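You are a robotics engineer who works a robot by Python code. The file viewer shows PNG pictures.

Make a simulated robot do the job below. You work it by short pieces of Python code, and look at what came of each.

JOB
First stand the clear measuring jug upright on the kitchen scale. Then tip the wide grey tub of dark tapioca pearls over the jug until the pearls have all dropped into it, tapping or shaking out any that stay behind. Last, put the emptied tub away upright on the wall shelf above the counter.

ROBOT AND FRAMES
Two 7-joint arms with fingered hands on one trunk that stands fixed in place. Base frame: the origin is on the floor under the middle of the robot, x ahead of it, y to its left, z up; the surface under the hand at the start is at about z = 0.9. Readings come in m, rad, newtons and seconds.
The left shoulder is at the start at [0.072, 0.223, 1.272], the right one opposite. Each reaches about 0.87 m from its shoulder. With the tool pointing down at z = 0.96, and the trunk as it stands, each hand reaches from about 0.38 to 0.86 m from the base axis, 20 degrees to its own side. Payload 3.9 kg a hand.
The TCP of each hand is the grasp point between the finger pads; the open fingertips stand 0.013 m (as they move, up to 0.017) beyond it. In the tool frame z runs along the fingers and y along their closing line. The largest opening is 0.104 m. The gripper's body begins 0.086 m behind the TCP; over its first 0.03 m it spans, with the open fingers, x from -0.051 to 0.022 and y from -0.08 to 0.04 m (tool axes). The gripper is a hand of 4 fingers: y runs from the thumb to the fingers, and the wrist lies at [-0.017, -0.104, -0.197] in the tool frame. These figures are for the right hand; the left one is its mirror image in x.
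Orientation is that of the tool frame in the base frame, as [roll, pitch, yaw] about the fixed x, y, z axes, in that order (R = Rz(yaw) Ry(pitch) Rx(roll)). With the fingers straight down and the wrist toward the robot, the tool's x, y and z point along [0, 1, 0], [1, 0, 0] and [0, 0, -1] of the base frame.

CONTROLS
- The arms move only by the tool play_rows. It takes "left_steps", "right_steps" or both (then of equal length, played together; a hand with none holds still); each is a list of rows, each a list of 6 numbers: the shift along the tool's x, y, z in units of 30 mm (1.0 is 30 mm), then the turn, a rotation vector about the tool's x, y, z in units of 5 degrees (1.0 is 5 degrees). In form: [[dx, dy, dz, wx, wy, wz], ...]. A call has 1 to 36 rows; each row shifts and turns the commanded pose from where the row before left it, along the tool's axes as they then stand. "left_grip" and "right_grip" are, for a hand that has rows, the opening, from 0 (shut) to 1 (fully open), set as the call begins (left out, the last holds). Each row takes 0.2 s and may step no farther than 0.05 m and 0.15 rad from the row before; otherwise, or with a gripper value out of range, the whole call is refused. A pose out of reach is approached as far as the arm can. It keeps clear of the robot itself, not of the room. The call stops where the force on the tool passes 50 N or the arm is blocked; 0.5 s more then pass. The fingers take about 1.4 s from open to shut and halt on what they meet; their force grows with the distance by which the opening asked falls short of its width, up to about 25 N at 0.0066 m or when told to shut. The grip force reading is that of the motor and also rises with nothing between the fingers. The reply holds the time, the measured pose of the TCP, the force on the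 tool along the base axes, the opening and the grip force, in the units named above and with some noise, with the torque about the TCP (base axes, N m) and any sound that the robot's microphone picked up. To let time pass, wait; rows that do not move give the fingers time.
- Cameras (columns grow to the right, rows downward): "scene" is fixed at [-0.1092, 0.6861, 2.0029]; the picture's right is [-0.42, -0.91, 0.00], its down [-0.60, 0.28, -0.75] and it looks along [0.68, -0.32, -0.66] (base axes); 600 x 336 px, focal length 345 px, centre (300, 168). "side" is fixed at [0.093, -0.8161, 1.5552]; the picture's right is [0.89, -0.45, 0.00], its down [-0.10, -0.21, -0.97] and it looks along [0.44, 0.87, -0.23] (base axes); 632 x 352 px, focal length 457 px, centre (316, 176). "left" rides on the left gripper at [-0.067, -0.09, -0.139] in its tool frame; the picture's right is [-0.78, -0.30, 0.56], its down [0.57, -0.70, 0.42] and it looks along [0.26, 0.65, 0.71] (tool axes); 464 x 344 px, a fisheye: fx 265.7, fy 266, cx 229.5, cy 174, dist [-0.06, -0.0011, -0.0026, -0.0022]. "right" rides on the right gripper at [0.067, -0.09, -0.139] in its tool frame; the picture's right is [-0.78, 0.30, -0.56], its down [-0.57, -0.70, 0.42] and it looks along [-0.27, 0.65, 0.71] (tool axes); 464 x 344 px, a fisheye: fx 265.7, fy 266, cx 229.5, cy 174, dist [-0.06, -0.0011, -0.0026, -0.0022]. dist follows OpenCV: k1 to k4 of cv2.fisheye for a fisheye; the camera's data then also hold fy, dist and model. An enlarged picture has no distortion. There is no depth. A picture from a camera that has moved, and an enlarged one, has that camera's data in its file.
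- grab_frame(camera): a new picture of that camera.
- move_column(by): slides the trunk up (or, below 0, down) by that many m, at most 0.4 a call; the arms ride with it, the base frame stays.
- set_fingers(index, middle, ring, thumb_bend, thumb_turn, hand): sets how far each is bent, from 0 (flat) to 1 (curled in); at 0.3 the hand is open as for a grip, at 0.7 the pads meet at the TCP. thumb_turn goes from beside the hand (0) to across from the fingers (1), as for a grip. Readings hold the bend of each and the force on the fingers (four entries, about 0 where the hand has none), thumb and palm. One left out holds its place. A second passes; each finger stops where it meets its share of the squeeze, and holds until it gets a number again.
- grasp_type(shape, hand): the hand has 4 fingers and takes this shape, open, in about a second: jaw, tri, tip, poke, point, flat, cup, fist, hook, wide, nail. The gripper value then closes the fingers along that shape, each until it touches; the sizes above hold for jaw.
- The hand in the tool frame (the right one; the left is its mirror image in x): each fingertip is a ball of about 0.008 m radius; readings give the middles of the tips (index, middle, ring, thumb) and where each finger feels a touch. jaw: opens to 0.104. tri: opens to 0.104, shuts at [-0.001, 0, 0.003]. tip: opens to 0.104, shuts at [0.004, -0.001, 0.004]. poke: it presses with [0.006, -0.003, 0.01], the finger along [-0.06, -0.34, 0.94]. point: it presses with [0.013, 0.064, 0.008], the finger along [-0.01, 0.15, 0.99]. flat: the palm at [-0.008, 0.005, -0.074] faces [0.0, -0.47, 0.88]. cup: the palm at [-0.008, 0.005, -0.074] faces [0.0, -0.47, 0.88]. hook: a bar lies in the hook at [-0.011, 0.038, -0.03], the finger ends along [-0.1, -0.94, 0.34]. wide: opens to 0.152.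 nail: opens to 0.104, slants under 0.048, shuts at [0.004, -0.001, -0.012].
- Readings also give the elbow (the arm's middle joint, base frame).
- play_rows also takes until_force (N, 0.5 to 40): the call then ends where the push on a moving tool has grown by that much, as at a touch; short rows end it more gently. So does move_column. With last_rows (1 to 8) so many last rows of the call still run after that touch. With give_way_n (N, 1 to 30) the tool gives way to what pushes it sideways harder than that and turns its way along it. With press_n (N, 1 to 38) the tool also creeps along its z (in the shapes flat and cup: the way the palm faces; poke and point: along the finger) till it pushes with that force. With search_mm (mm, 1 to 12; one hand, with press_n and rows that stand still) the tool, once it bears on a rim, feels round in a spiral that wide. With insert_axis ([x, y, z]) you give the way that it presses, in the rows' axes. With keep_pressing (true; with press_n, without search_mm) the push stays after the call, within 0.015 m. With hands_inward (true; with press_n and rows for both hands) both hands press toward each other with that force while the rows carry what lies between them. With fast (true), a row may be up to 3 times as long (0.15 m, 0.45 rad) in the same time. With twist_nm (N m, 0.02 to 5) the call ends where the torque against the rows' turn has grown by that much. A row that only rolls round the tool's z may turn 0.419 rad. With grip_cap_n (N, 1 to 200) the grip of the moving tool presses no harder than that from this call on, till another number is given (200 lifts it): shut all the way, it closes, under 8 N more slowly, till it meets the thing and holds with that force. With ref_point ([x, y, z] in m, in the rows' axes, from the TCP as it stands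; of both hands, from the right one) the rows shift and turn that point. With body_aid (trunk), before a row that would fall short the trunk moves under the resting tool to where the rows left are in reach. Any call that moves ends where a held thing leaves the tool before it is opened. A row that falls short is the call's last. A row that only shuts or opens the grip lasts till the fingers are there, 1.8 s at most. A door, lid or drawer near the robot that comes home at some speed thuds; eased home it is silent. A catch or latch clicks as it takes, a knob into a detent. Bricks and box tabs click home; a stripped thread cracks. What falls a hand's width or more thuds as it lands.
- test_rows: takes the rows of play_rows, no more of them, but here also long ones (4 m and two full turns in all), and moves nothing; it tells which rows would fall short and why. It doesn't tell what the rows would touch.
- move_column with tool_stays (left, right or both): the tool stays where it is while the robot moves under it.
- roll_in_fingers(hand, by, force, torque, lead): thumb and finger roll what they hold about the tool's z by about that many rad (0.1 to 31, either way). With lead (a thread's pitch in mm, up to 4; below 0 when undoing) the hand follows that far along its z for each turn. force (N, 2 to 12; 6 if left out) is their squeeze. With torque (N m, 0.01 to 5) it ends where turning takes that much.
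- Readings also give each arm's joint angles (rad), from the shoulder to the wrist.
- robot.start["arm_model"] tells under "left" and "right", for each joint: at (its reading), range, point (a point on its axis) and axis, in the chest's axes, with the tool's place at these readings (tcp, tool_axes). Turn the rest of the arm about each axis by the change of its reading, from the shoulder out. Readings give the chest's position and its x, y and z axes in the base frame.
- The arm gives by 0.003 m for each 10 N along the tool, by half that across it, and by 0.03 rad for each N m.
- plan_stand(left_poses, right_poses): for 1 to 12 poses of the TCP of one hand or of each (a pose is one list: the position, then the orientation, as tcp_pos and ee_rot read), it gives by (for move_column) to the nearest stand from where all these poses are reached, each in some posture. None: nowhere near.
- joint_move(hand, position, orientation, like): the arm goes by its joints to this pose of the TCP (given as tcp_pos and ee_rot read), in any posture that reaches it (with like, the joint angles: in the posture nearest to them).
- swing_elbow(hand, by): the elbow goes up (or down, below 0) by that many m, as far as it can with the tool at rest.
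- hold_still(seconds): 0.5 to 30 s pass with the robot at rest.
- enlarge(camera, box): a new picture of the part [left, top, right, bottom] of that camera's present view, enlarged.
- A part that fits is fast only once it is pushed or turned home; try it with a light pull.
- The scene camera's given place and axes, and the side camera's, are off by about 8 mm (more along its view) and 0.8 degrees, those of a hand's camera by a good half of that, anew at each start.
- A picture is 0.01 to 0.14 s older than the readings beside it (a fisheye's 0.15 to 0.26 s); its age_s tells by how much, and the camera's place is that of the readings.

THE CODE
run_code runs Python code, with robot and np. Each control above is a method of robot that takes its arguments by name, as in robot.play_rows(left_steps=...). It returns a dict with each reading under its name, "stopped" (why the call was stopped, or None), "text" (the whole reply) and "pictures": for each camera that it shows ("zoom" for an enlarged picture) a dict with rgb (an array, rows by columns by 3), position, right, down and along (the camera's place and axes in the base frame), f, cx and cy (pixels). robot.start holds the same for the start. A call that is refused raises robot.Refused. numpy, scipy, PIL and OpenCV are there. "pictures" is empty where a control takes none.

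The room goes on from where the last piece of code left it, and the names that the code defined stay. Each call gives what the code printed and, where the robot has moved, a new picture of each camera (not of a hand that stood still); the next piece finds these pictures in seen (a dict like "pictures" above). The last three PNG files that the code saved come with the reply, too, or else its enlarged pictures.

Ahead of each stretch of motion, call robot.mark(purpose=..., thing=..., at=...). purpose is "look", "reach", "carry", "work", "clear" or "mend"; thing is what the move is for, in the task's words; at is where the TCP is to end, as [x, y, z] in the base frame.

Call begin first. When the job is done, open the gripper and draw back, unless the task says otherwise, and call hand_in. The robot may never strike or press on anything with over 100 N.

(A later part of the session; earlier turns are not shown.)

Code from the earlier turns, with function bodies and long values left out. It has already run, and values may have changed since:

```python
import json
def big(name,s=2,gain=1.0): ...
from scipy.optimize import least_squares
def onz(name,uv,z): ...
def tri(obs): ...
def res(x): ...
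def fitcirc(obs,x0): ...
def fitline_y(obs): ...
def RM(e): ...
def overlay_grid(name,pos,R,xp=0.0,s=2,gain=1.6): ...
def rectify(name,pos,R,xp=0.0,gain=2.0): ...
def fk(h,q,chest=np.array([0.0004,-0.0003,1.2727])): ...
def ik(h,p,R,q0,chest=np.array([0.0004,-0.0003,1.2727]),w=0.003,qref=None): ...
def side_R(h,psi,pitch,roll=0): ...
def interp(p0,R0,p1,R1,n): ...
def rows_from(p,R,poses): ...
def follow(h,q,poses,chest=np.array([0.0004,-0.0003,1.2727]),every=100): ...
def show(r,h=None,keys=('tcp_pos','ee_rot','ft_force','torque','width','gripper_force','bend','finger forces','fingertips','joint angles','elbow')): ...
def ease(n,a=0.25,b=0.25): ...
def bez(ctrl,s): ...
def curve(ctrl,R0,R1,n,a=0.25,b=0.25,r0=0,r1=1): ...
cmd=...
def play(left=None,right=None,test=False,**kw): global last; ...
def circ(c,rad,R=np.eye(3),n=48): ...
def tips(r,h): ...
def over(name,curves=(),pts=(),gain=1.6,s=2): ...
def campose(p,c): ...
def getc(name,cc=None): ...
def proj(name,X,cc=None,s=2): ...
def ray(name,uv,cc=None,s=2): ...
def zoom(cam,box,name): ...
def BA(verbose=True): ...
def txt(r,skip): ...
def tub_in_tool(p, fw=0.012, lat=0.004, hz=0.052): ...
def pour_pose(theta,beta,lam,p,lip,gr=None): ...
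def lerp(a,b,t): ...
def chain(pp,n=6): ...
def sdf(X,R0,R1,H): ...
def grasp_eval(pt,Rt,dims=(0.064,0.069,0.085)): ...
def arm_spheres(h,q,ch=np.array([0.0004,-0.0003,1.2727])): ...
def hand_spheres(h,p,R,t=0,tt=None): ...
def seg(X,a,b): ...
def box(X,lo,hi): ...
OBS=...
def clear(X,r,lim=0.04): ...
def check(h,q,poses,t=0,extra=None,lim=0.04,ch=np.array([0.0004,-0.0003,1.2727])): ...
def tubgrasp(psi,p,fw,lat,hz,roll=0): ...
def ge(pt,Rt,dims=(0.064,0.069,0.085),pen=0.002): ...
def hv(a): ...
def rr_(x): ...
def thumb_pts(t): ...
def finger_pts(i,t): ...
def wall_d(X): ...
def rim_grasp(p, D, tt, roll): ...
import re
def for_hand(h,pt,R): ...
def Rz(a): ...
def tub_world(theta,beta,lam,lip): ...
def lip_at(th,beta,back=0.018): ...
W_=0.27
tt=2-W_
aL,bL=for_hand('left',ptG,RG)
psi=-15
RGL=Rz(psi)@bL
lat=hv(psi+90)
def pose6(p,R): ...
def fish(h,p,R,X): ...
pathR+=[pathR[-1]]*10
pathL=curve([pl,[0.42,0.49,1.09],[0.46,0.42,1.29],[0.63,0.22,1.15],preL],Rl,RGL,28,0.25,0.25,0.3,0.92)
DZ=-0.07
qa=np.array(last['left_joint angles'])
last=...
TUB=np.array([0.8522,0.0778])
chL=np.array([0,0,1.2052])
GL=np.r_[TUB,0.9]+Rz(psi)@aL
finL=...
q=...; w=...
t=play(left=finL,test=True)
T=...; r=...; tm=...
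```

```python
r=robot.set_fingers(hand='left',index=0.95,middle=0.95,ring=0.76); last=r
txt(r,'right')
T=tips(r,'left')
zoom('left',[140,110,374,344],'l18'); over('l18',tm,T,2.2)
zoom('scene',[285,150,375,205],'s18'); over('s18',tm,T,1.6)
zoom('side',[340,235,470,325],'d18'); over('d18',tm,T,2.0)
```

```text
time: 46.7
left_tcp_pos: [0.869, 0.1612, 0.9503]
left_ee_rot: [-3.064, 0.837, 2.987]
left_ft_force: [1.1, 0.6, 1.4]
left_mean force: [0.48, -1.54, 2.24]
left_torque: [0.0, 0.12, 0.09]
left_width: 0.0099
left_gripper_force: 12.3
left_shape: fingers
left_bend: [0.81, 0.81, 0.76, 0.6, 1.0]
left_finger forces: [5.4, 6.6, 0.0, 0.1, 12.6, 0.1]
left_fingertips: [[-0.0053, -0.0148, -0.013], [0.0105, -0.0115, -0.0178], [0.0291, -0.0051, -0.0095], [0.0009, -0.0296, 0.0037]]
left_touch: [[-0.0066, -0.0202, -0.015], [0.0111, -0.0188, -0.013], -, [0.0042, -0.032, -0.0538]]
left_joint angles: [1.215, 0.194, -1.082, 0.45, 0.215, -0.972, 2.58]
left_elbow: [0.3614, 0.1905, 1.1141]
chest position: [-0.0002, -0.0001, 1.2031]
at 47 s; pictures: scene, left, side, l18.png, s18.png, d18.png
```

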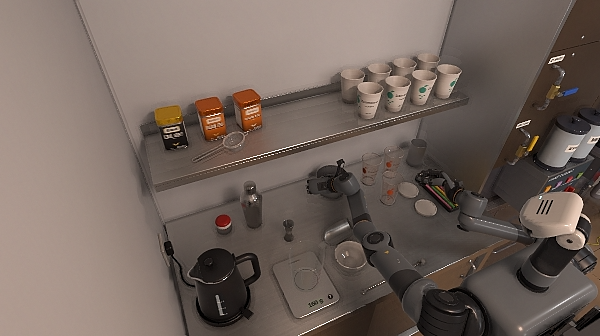

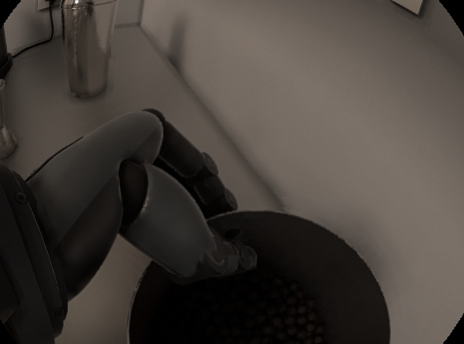

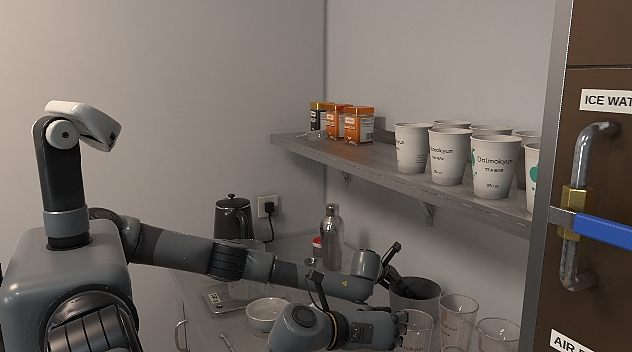

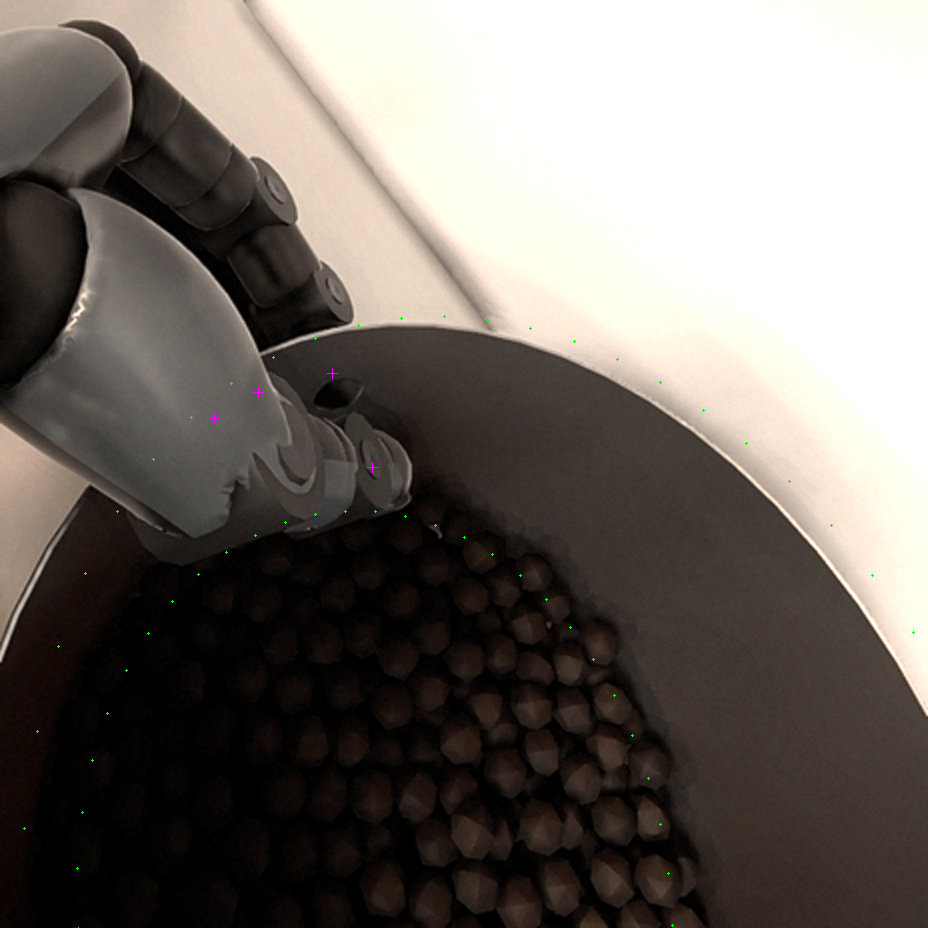

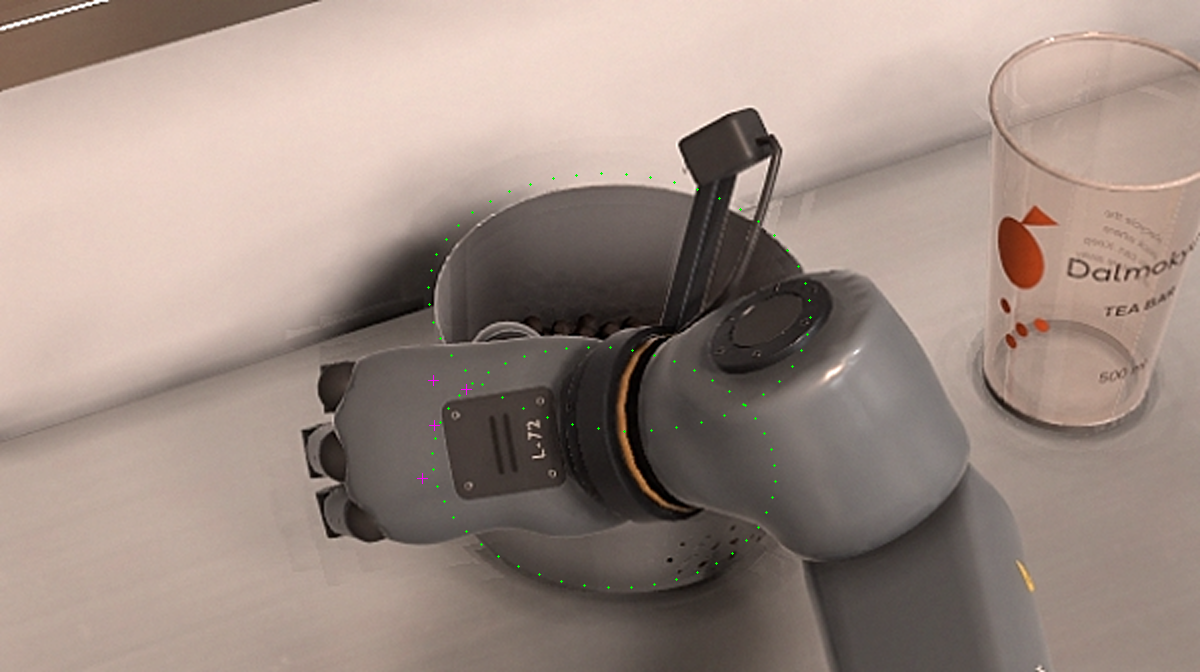

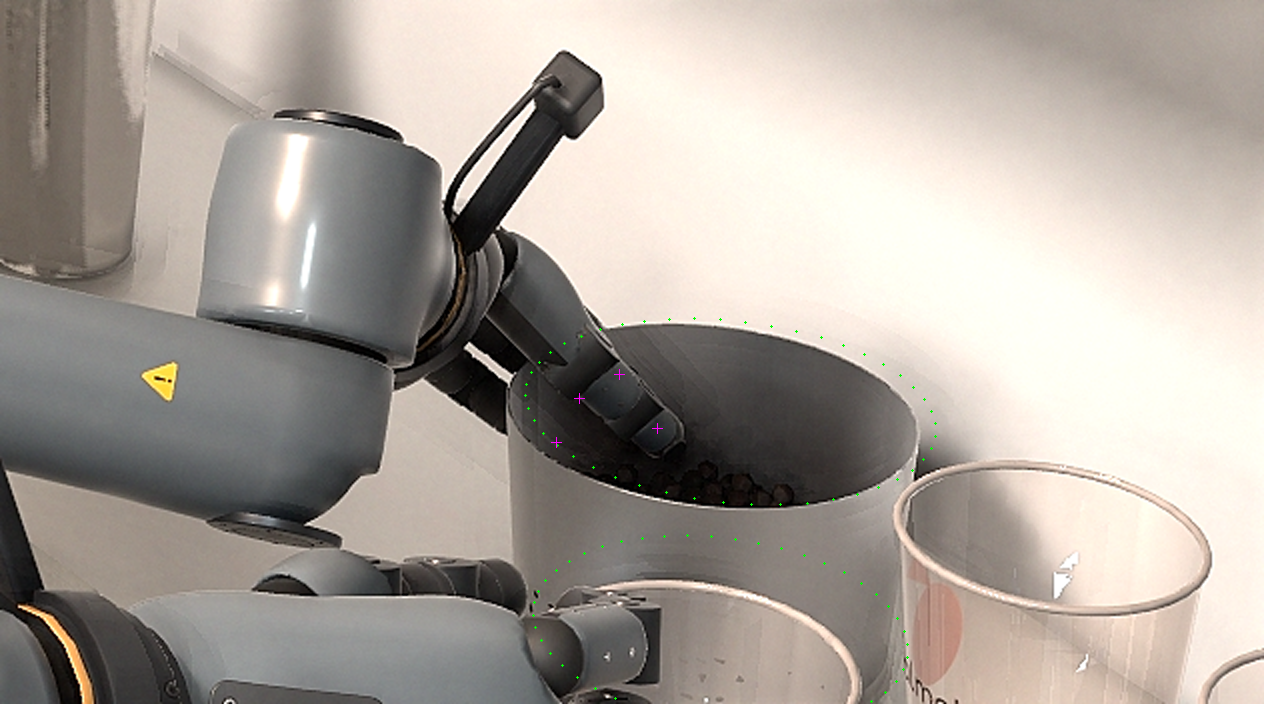

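```python
def tipsnow(h):
    t=robot.test_rows(**{h+'_steps':[[0,0,0,0,0,0]]}); Tb=np.array(json.loads(re.search(r'\[\[.*\]\]',t['text']).group(0))); return (Tb-cmd[h][0])@cmd[h][1]
print(tipsnow('left'))
print(fitcirc({'s18':[(433,300),(615,184),(500,213),(740,213)],'d18':[(507,402),(919,438),(690,324),(780,509),(600,478),(820,352)],'l18':[(410,324),(262,355),(60,535),(927,712),(640,392),(800,525),(2,650)]},[0.85,0.077,0.985,0.069]))
```

```text
[[-0.0069 -0.0125 -0.0144]
 [ 0.0097 -0.0099 -0.018 ]
 [ 0.0278 -0.0031 -0.0103]
 [ 0.0005 -0.0281  0.004 ]]
(array([0.8452, 0.0781, 0.9844, 0.0695]), np.float64(0.003750833189961597))
at 47 s; pictures: scene, side
```

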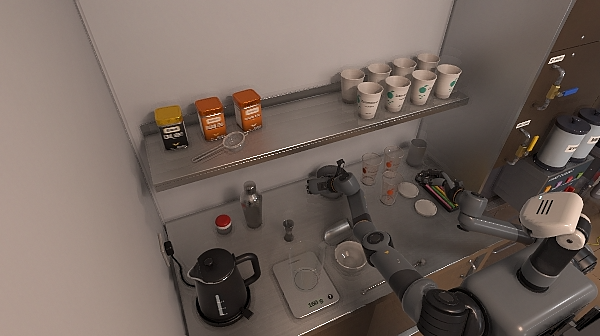

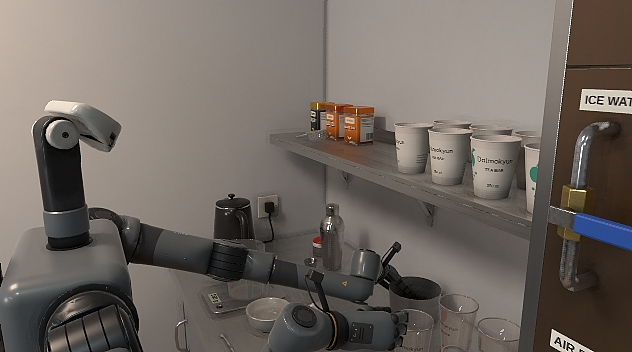

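```python
TUB=np.array([0.8452,0.0781])
T=tips(last,'left'); d,sg=wall_d(T-[*TUB,0.9]); print(T,d*sg)
pm,Rm=np.array(last['left_tcp_pos']),RM(last['left_ee_rot'])
for y,z in ((-0.0051,-0.0095),(-0.008,-0.013),(-0.010,-0.017),(-0.012,-0.022)):
    X=(pm+Rm@[0.029,y,z]-[*TUB,0.9])[None]; print(y,z,X,wall_d(X))
```

```text
[[0.86   0.1487 0.9637]
 [0.8468 0.1544 0.955 ]
 [0.8418 0.161  0.9353]
 [0.8648 0.1317 0.9487]] [ 0.0044  0.0091  0.0169 -0.0098]
-0.0051 -0.0095 [[-0.0033  0.0829  0.0354]] (array([0.0169]), array([1.]))
-0.008 -0.013 [[-0.0064  0.0808  0.0379]] (array([0.0148]), array([1.]))
-0.01 -0.017 [[-0.0097  0.0796  0.0406]] (array([0.0138]), array([1.]))
-0.012 -0.022 [[-0.0137  0.0786  0.0441]] (array([0.0132]), array([1.]))
at 47 s; pictures: none, as the robot has not moved
```

```python
r=robot.set_fingers(hand='left',index=0.82,middle=0.82,ring=0.82,thumb_bend=0.75); last=r
txt(r,'right')
T=tips(r,'left'); tm=[circ([*TUB,0.9845],0.0695),circ([*TUB,0.9],0.0645)]
zoom('left',[120,110,400,344],'l19'); over('l19',tm,T,2.2)
zoom('scene',[285,150,375,205],'s19'); over('s19',tm,T,1.6)
zoom('side',[340,235,470,325],'d19'); over('d19',tm,T,2.0)
print(tipsnow('left'))
```

```text
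time: 48.0
left_tcp_pos: [0.8678, 0.1593, 0.9516]
left_ee_rot: [-3.064, 0.836, 2.99]
left_ft_force: [0.4, 0.0, 4.7]
left_mean force: [-0.24, -0.37, 1.97]
left_torque: [-0.03, 0.13, 0.09]
left_width: 0.0121
left_gripper_force: 17.4
left_shape: fingers
left_bend: [0.81, 0.8, 0.83, 0.7, 1.0]
left_finger forces: [8.8, 7.9, 0.1, 0.0, 17.7, 0.1]
left_fingertips: [[-0.0068, -0.0095, -0.0141], [0.0114, -0.0085, -0.0171], [0.0295, -0.0141, -0.0258], [0.0003, -0.0256, 0.0045]]
left_touch: [[-0.0081, -0.0159, -0.0132], [0.0113, -0.0151, -0.0124], -, [-0.0002, -0.0202, 0.0051]]
left_joint angles: [1.218, 0.188, -1.082, 0.44, 0.218, -0.97, 2.574]
left_elbow: [0.3563, 0.1907, 1.1202]
chest position: [-0.0006, -0.0003, 1.2031]
[[-0.0064 -0.0086 -0.0152]
 [ 0.0101 -0.0067 -0.0172]
 [ 0.0283 -0.0125 -0.0265]
 [-0.0005 -0.0248  0.0048]]
at 48 s; pictures: scene, side, l19.png, s19.png, d19.png
```

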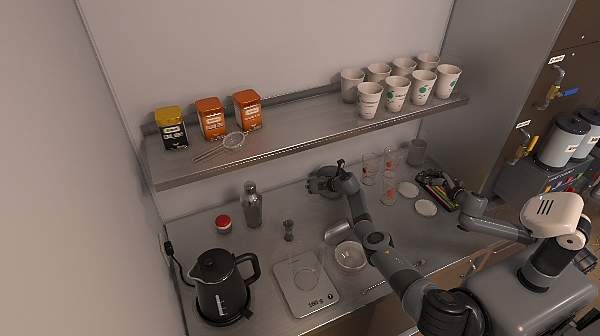

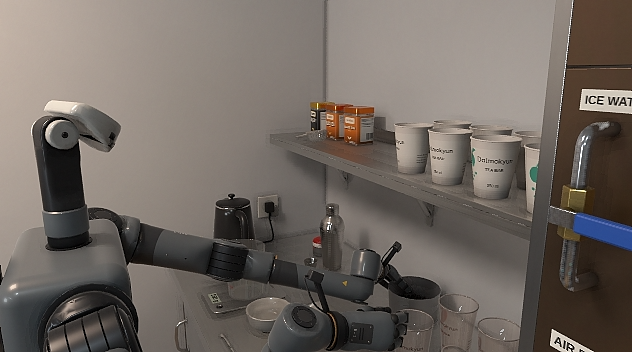

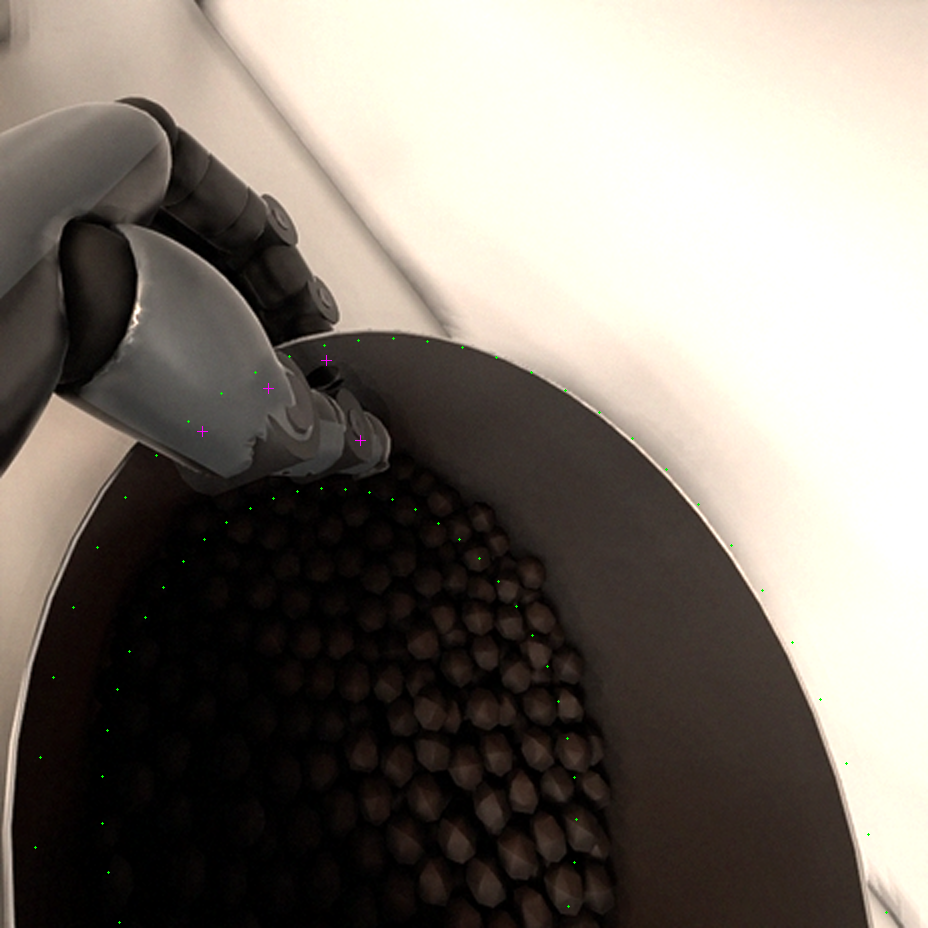

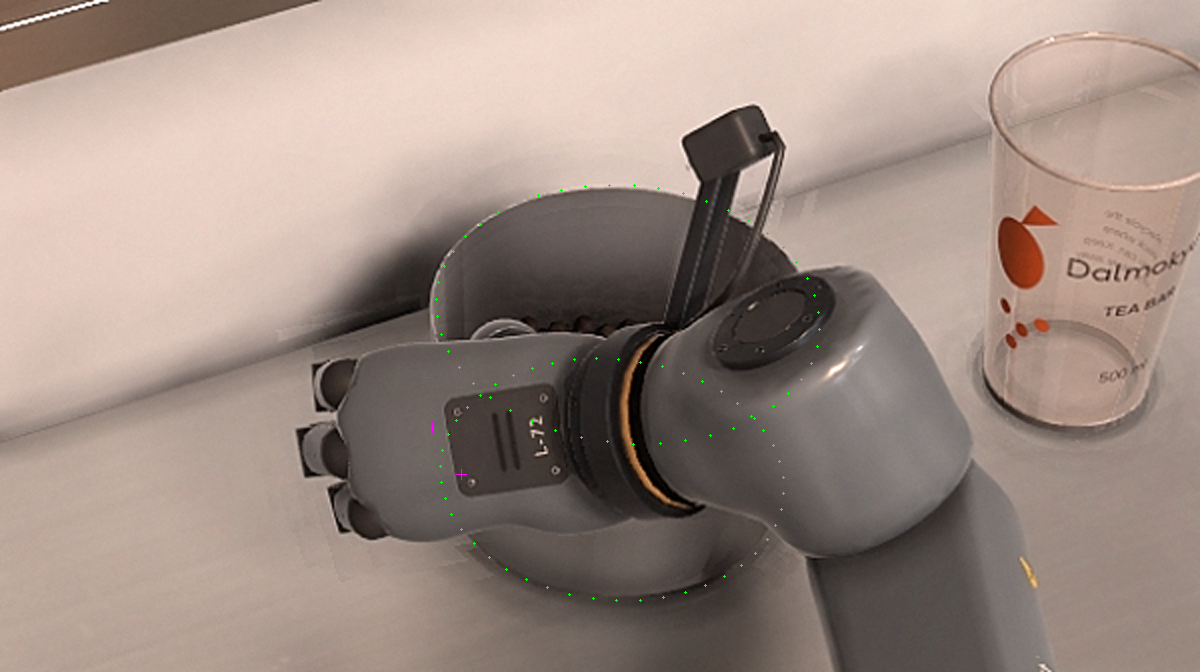

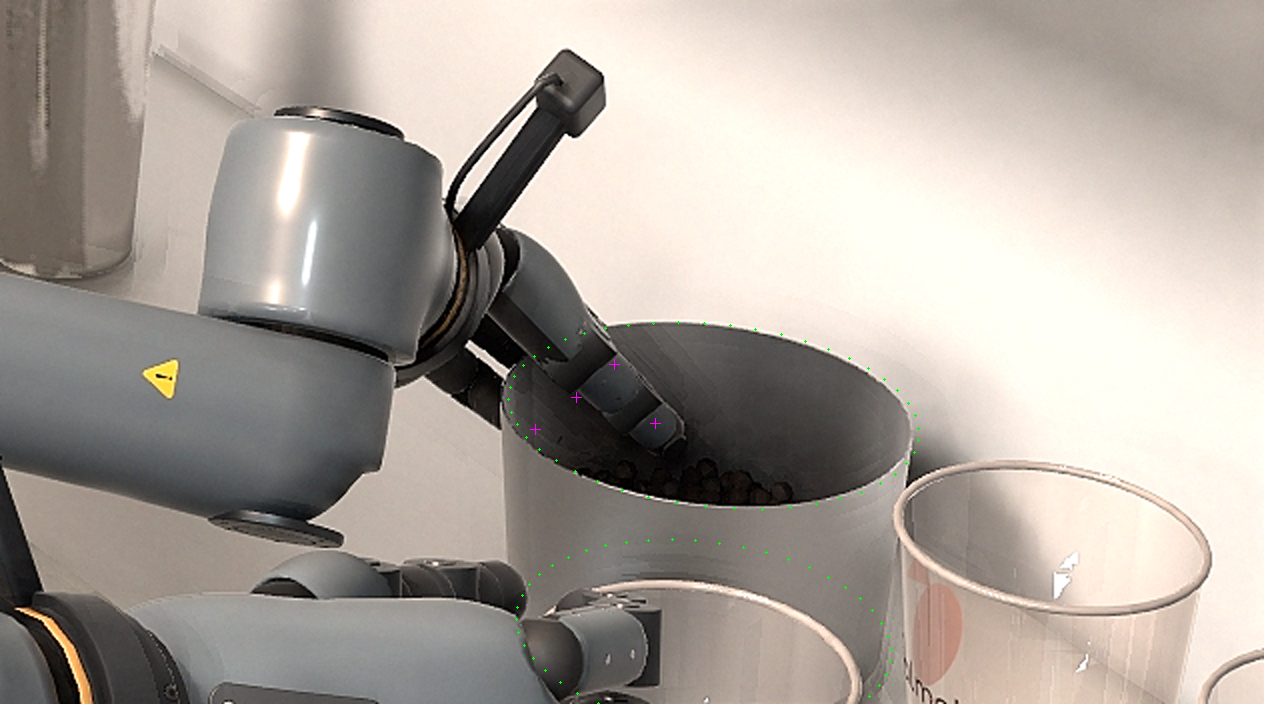

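```python
p0,R0=cmd['left']
robot.mark(purpose='carry',thing='wide grey tub',at=[0.47,0.48,1.21])
p1=p0+[-0.006,0,0.027]
path=curve([p0,p0+[0,0,0.015],p1],R0,R0,6,0.4,0.4)
r=play(left=path+[path[-1]]*2); txt(r,'right')
T=tips(r,'left'); d_=np.array(r['left_tcp_pos'])-np.array([0.8678,0.1593,0.9516]); tm=[circ(np.r_[0.8435,0.0805,0.9845]+d_,0.0695),circ(np.r_[0.8435,0.0805,0.9]+d_,0.0645)]
zoom('left',[120,110,400,344],'l20'); over('l20',tm,T,2.2)
zoom('scene',[285,145,375,205],'s20'); over('s20',tm,T,1.6)
zoom('side',[340,235,470,325],'d20'); over('d20',tm,T,2.0)
```

```text
left 8 rows, max step 0.007 m 0.000 rad
left pos err [ 0.0022  0.0013 -0.0001] rot err [-0.0043 -0.0003 -0.0006]
time: 50.3
left_tcp_pos: [0.8647, 0.1584, 0.9765]
left_ee_rot: [-3.058, 0.836, 2.988]
left_ft_force: [-0.9, 0.7, -1.2]
left_mean force: [-0.33, 0.06, -1.93]
left_torque: [0.0, 0.03, -0.09]
left_width: 0.0131
left_gripper_force: 14.3
left_shape: fingers
left_bend: [0.81, 0.82, 0.82, 0.37, 1.0]
left_finger forces: [5.5, 8.7, 0.1, 0.0, 14.0, 0.0]
left_fingertips: [[-0.0059, -0.0107, -0.0177], [0.011, -0.0095, -0.0203], [0.0287, -0.0147, -0.024], [0.0007, -0.0243, 0.0052]]
left_touch: [[-0.0087, -0.0178, -0.0123], [0.012, -0.0167, -0.0163], -, [0.0012, -0.0185, 0.0051]]
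left_joint angles: [1.185, 0.283, -1.014, 0.651, 0.188, -1.082, 2.543]
left_elbow: [0.3604, 0.2173, 1.1169]
left joints allow a turn about the tool's z of: [1.396, -0.175]
chest position: [0.0015, 0.0002, 1.2029]
at 51 s; pictures: scene, left, side, l20.png, s20.png, d20.png
```

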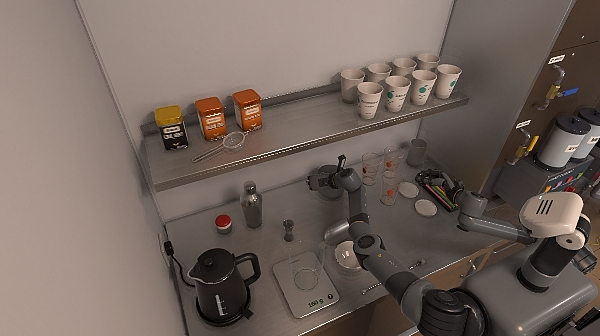

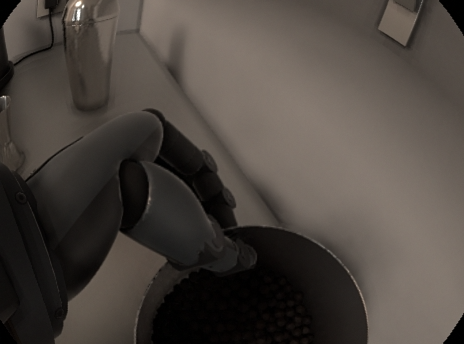

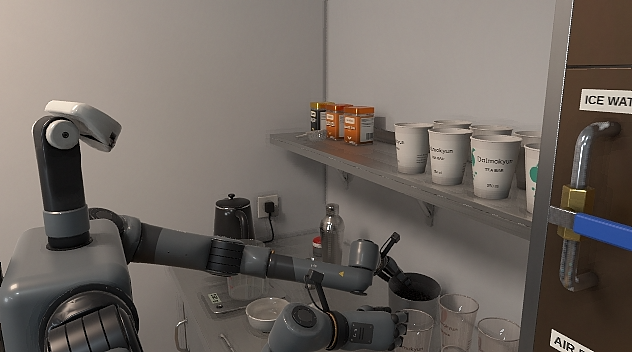

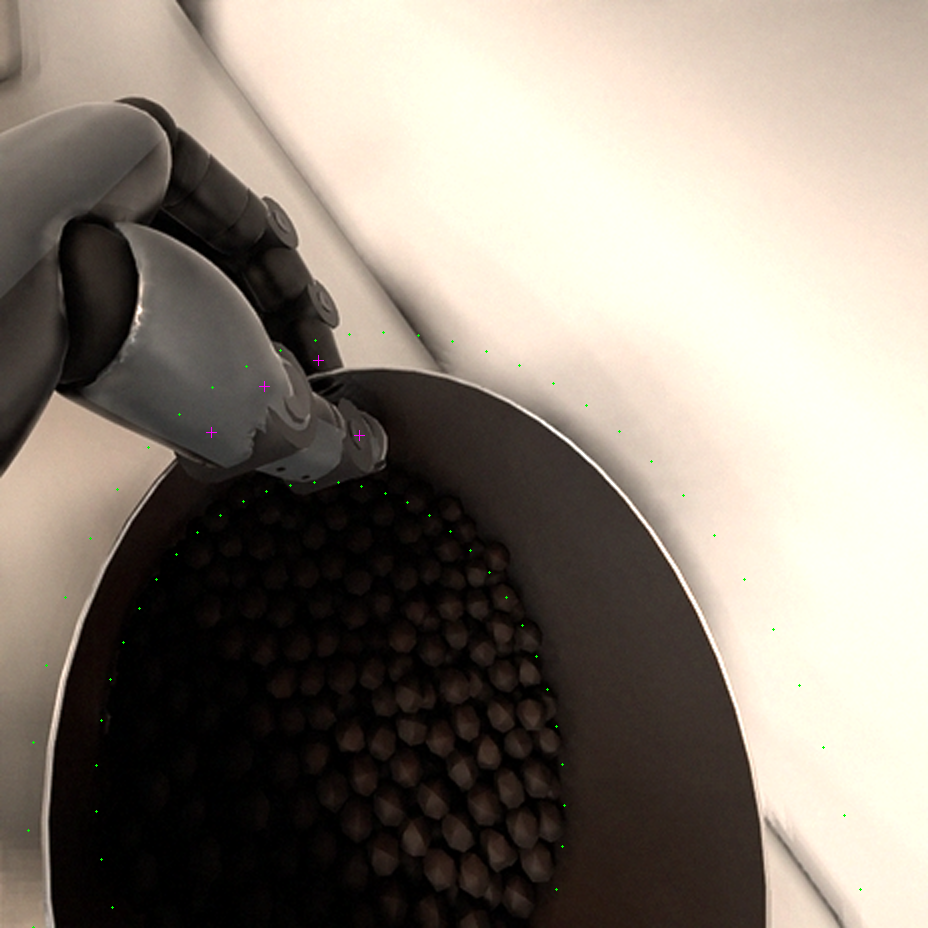

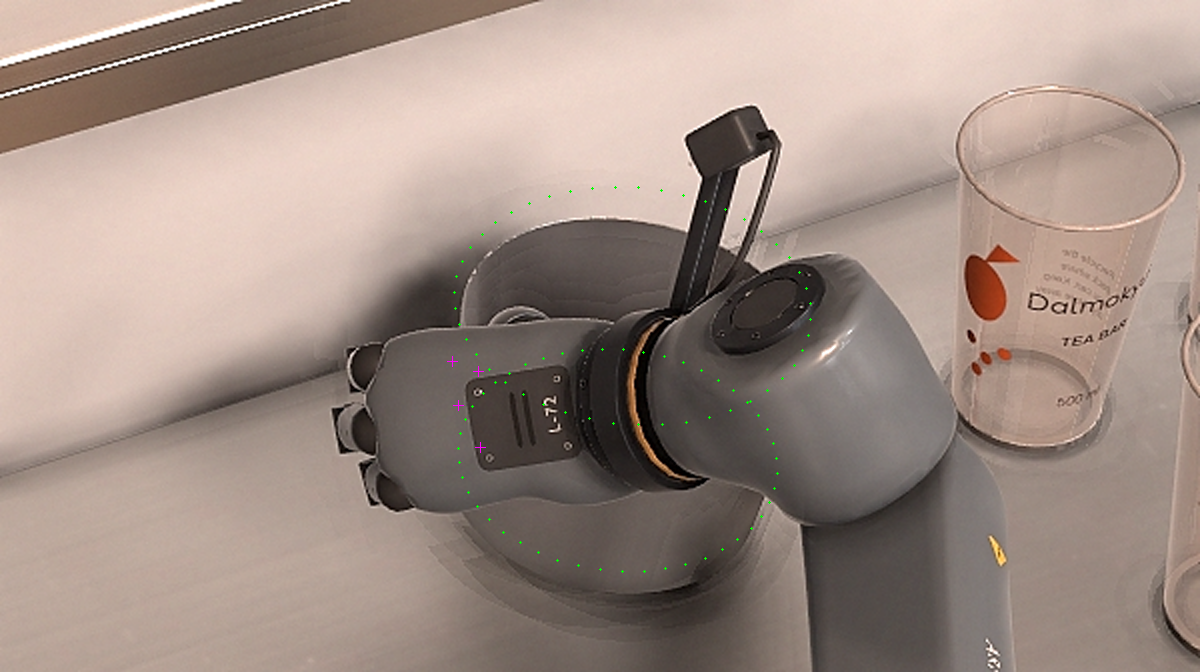

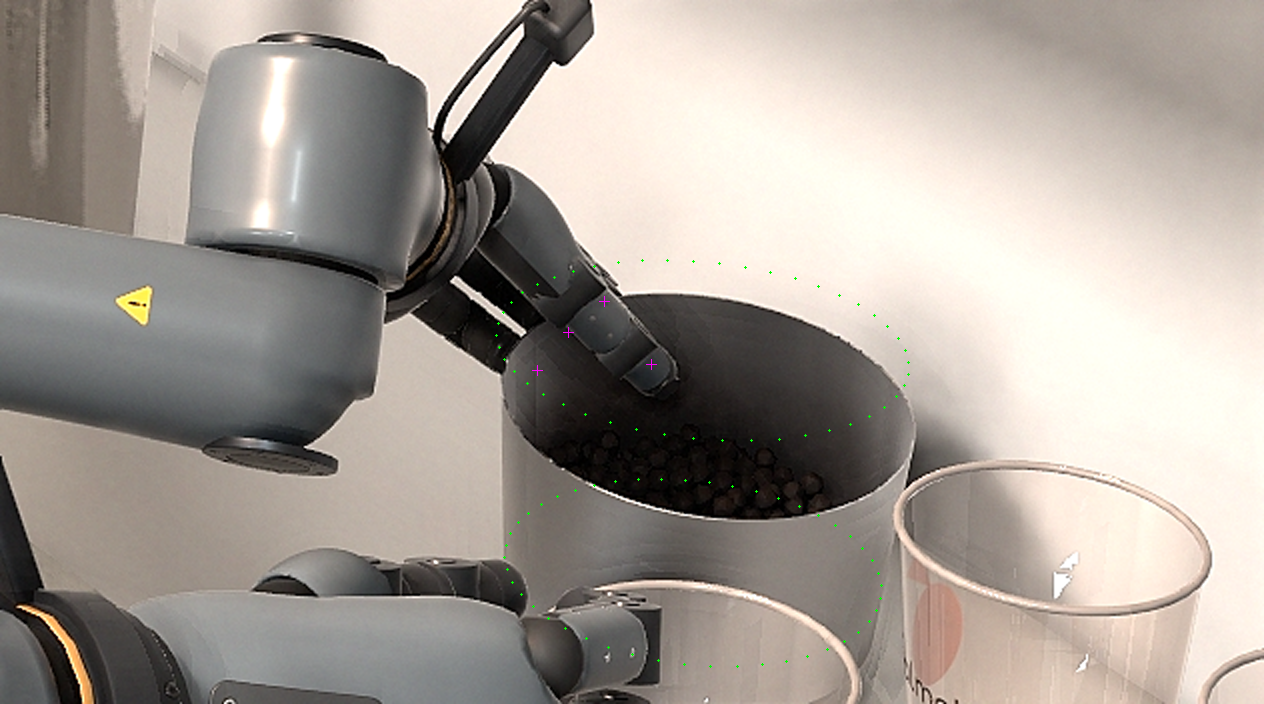

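```python
RT=0.0695
def fit3d(obs,c0,u0):
    u0=np.array(u0,float)/np.linalg.norm(u0); e1=np.cross(u0,[1,0.1,0]); e1/=np.linalg.norm(e1); e2=np.cross(u0,e1)
    def geo(x):
        u=u0+x[3]*e1+x[4]*e2; u/=np.linalg.norm(u); a=np.cross(u,e2); a/=np.linalg.norm(a); b=np.cross(u,a)
        return x[:3],u,np.array([a,b,u]).T
    def r(x):
        c,u,R=geo(x); C=circ(c,RT,R,n=721); out=[]
        for n,pts in obs.items():
            for uv in pts:
                o,d=ray(n,uv); V=C-o; s=V@d; D=V-s[:,None]*d; i=np.linalg.norm(D,axis=1).argmin()
                tg=C[(i+1)%720]-C[(i-1)%720]; nn=np.cross(d,tg); nn/=np.linalg.norm(nn); out.append(D[i]@nn)
        return np.array(out)
    s=least_squares(r,np.r_[c0,0,0],x_scale=[.01,.01,.01,.1,.1],diff_step=None); c,u,R=geo(s.x)
    return c,u,np.abs(s.fun).max()
c,u,e=fit3d({'l20':[(385,368),(310,377),(175,462),(47,820),(767,880),(560,435),(690,600),(90,605)],'s20':[(461,300),(595,218),(500,243),(700,235)],'d20':[(502,385),(915,432),(665,293),(750,519),(600,487),(830,337),(860,500)]},[0.843,0.08,0.995],[0,-0.15,1])
print(c,u,e,'tilt',np.degrees(np.arccos(u[2])),'lowest base z',c[2]-0.085*u[2]-0.0645*np.hypot(u[0],u[1]))
def rel(X,c,u):
    V=X-c; h=V@u; rho=np.linalg.norm(V-h[:,None]*u,axis=1); return np.round(np.stack([h,rho-(RT+h*0.005/0.085)],1),4)
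print(rel(tips(last,'left'),c,u))
print('before',rel(np.array([[-0.0068,-0.0095,-0.0141],[0.0114,-0.0085,-0.0171],[0.0295,-0.0141,-0.0258],[0.0003,-0.0256,0.0045]])@RM([-3.064,0.836,2.99]).T+[0.8678,0.1593,0.9516],np.array([0.8435,0.0805,0.9845]),np.array([0,0,1.])))
```

```text
[0.8408 0.0762 0.9906] [-0.0357 -0.1017  0.9942] 0.0019601132149779732 tilt 6.1881361404587025 lowest base z 0.8991083953053388
[[-0.0053  0.0063]
 [-0.016   0.0082]
 [-0.0255  0.007 ]
 [-0.0232 -0.0087]]
before [[-0.0179  0.005 ]
 [-0.0295  0.0072]
 [-0.0368  0.0074]
 [-0.0348 -0.0101]]
at 51 s; pictures: none, as the robot has not moved
```

```python
print('base centre',c-0.085*u)
for p in (36,42):
    for D in (0.032,0.038,0.044):
        for roll in (4,12):
            pt,R_,info=rim_grasp(p,D,2.0,roll)
            tipw=R_@[0.005,-0.009,0.003]+pt; n=np.r_[tipw[:2],0]/np.linalg.norm(tipw[:2])-[0,0,0.059]
            print(p,D,roll,np.round(pt,3),'wall normal in tool',np.round(R_.T@n,2),info)
```

```text
base centre [0.8439 0.0849 0.9061]
36 0.032 4 [-0.008 -0.068  0.05 ] wall normal in tool [-0.  1. -0.] {'a': -2, 'ts': array([2.04, 2.04, 2.12]), 'cs': [(17, 0.053), (17, 0.039), (17, 0.028)], 'palm': np.float64(0.0276), 'thc': 8, 'wrist': array([-0.173,  0.037,  0.158])}
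36 0.032 12 [-0.012 -0.067  0.049] wall normal in tool [ 0.11  1.   -0.04] {'a': -6, 'ts': array([2.04, 2.  , 2.04]), 'cs': [(17, 0.052), (17, 0.037), (17, 0.025)], 'palm': np.float64(0.0297), 'thc': 9, 'wrist': array([-0.169,  0.039,  0.169])}
36 0.038 4 [-0.001 -0.067  0.044] wall normal in tool [0.07 0.99 0.1 ] {'a': 4, 'ts': array([2.04, 2.02, 2.06]), 'cs': [(17, 0.047), (17, 0.033), (17, 0.021)], 'palm': np.float64(0.0184), 'thc': 6, 'wrist': array([-0.166,  0.038,  0.152])}
36 0.038 12 [-0.004 -0.066  0.043] wall normal in tool [0.18 0.98 0.06] {'a': 2, 'ts': array([2.04, 1.98, 1.98]), 'cs': [(17, 0.046), (17, 0.031), (17, 0.018)], 'palm': np.float64(0.0202), 'thc': 6, 'wrist': array([-0.161,  0.039,  0.163])}
36 0.044 4 [ 0.006 -0.066  0.038] wall normal in tool [0.14 0.97 0.2 ] {'a': 12, 'ts': array([2.02, 2.  , 2.  ]), 'cs': [(17, 0.041), (17, 0.027), (17, 0.014)], 'palm': np.float64(0.0092), 'thc': 3, 'wrist': array([-0.159,  0.039,  0.146])}
36 0.044 12 [ 0.003 -0.065  0.037] wall normal in tool [0.25 0.96 0.16] {'a': 9, 'ts': array([2.02, 1.96, 1.92]), 'cs': [(17, 0.039), (17, 0.024), (17, 0.011)], 'palm': np.float64(0.0109), 'thc': 4, 'wrist': array([-0.154,  0.04 ,  0.157])}
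42 0.032 4 [-0.019 -0.066  0.051] wall normal in tool [-0.12  0.99 -0.12] {'a': -12, 'ts': array([2.02, 2.08, 2.22]), 'cs': [(17, 0.053), (17, 0.041), (17, 0.032)], 'palm': np.float64(0.035), 'thc': 10, 'wrist': array([-0.172,  0.039,  0.175])}
42 0.032 12 [-0.023 -0.065  0.05 ] wall normal in tool [-0.02  0.99 -0.16] {'a': -16, 'ts': array([2.02, 2.04, 2.16]), 'cs': [(17, 0.051), (17, 0.039), (17, 0.031)], 'palm': np.float64(0.0364), 'thc': 10, 'wrist': array([-0.166,  0.041,  0.186])}
42 0.038 4 [-0.012 -0.067  0.045] wall normal in tool [-0.04  1.   -0.03] {'a': -6, 'ts': array([2.02, 2.06, 2.16]), 'cs': [(17, 0.047), (17, 0.034), (17, 0.025)], 'palm': np.float64(0.027), 'thc': 8, 'wrist': array([-0.165,  0.038,  0.169])}
42 0.038 12 [-0.015 -0.066  0.044] wall normal in tool [ 0.07  1.   -0.06] {'a': -8, 'ts': array([2.04, 2.02, 2.08]), 'cs': [(17, 0.046), (17, 0.032), (17, 0.023)], 'palm': np.float64(0.0282), 'thc': 8, 'wrist': array([-0.158,  0.039,  0.18 ])}
42 0.044 4 [-0.005 -0.067  0.039] wall normal in tool [0.03 1.   0.05] {'a': 0, 'ts': array([2.04, 2.04, 2.1 ]), 'cs': [(17, 0.041), (17, 0.028), (17, 0.018)], 'palm': np.float64(0.019), 'thc': 6, 'wrist': array([-0.158,  0.038,  0.163])}
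42 0.044 12 [-0.008 -0.066  0.038] wall normal in tool [0.15 0.99 0.02] {'a': -2, 'ts': array([2.04, 2.  , 2.02]), 'cs': [(17, 0.04), (17, 0.026), (17, 0.015)], 'palm': np.float64(0.0204), 'thc': 6, 'wrist': array([-0.151,  0.039,  0.174])}
at 51 s; pictures: none, as the robot has not moved
```

```python
TUB=np.array([0.8437,0.0843])
def pad_grasp(p,D,roll,a):
    R=side_R('right',0,p,roll); a=np.radians(a); rad=0.0645+0.005*(0.085-D)/0.085
    return np.array([rad*np.sin(a),-rad*np.cos(a),0.085-D])-R@[0,-0.0005,0.003],R
ptG,RG=pad_grasp(42,0.038,8,-3); aL,bL=for_hand('left',ptG,RG)
GL=np.r_[TUB,0.9]+Rz(psi)@aL; RGL2=Rz(psi)@bL
for t_ in (1.65,2.0):
    print([round(float((OBS['tub']((chain(f)[0]*[-1,1,1])@RGL2.T+GL)-chain(f)[1]).min()),4) for f in [thumb_pts(t_)]+[finger_pts(i,t_) for i in range(3)]], (OBS['tub']((chain(thumb_pts(t_))[0]*[-1,1,1])@RGL2.T+GL)-chain(thumb_pts(t_))[1])[:12].min())
print(GL,cmd['left'][0],check('left',np.array(last['left_joint angles']),[(GL,RGL2)],t=1.65,ch=chL))
robot.mark(purpose='mend',thing='wide grey tub',at=[float(v) for v in GL])
p0,R0=cmd['left']
r=play(left=curve([p0,p0+[0.001,0.005,-0.0145]],R0,R0,4,0.3,0.5)); print(r['left_ft_force'],r['left_finger forces'])
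p0,R0=cmd['left']
path=[cmd['left']]*3+curve([p0,p0+(GL-p0)*[0.7,0.7,0.2],GL],R0,RGL2,6,0.4,0.5)
r=play(left=path,left_grip=0.36); txt(r,'right')
T=tips(r,'left'); tm=[circ([*TUB,0.9845],0.0695),circ([*TUB,0.9],0.0645)]
zoom('left',[120,110,400,344],'l21'); over('l21',tm,T,2.2)
zoom('scene',[285,145,375,205],'s21'); over('s21',tm,T,1.6)
zoom('side',[340,235,470,325],'d21'); over('d21',tm,T,2.0)
```

```text
[0.0094, 0.0197, 0.0183, 0.0195] 0.009381595062152696
[-0.0004, 0.0016, 0.0007, 0.0026] 0.006160535084409308
[0.8556 0.1512 0.949 ] [0.8625 0.1571 0.9766] (array([ 1.1713,  0.2278, -1.0238,  0.582 ,  0.1926, -1.0738,  2.6134]), np.float64(0.39), np.float64(0.0), {'h:counter': 0.01, 'h:tub': 0.007})
left 4 rows, max step 0.006 m 0.000 rad
left pos err [0.0008 0.0016 0.0006] rot err [-0.0115  0.0018 -0.0027]
[0.4, 0.1, 0.8] [9.4, 5.1, 0.0, 0.0, 14.8, 0.0]
left 9 rows, max step 0.005 m 0.019 rad
left pos err [ 0.0001  0.0005 -0.0002] rot err [-0.0006  0.0041 -0.0027]
time: 54.9
left_tcp_pos: [0.8557, 0.1517, 0.9488]
left_ee_rot: [-2.987, 0.823, 3.085]
left_ft_force: [-0.7, -0.1, -0.3]
left_torque: [0.04, 0.01, -0.02]
left_width: 0.0382
left_gripper_force: 0.1
left_shape: jaw
left_bend: [0.56, 0.55, 0.55, 0.54, 1.0]
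left_finger forces: [0.0, 0.1, 0.0, 0.0, 0.0, 0.1]
left_fingertips: [[-0.009, 0.0258, 0.0041], [0.0108, 0.0265, 0.0042], [0.0318, 0.027, 0.0002], [0.0, -0.0278, 0.0033]]
left_joint angles: [1.173, 0.229, -1.009, 0.583, 0.19, -1.077, 2.601]
left_elbow: [0.359, 0.2019, 1.1083]
left joints allow a turn about the tool's z of: [1.396, -0.175]
chest position: [0.0012, 0.0001, 1.2029]
at 55 s; pictures: scene, left, side, l21.png, s21.png, d21.png
```

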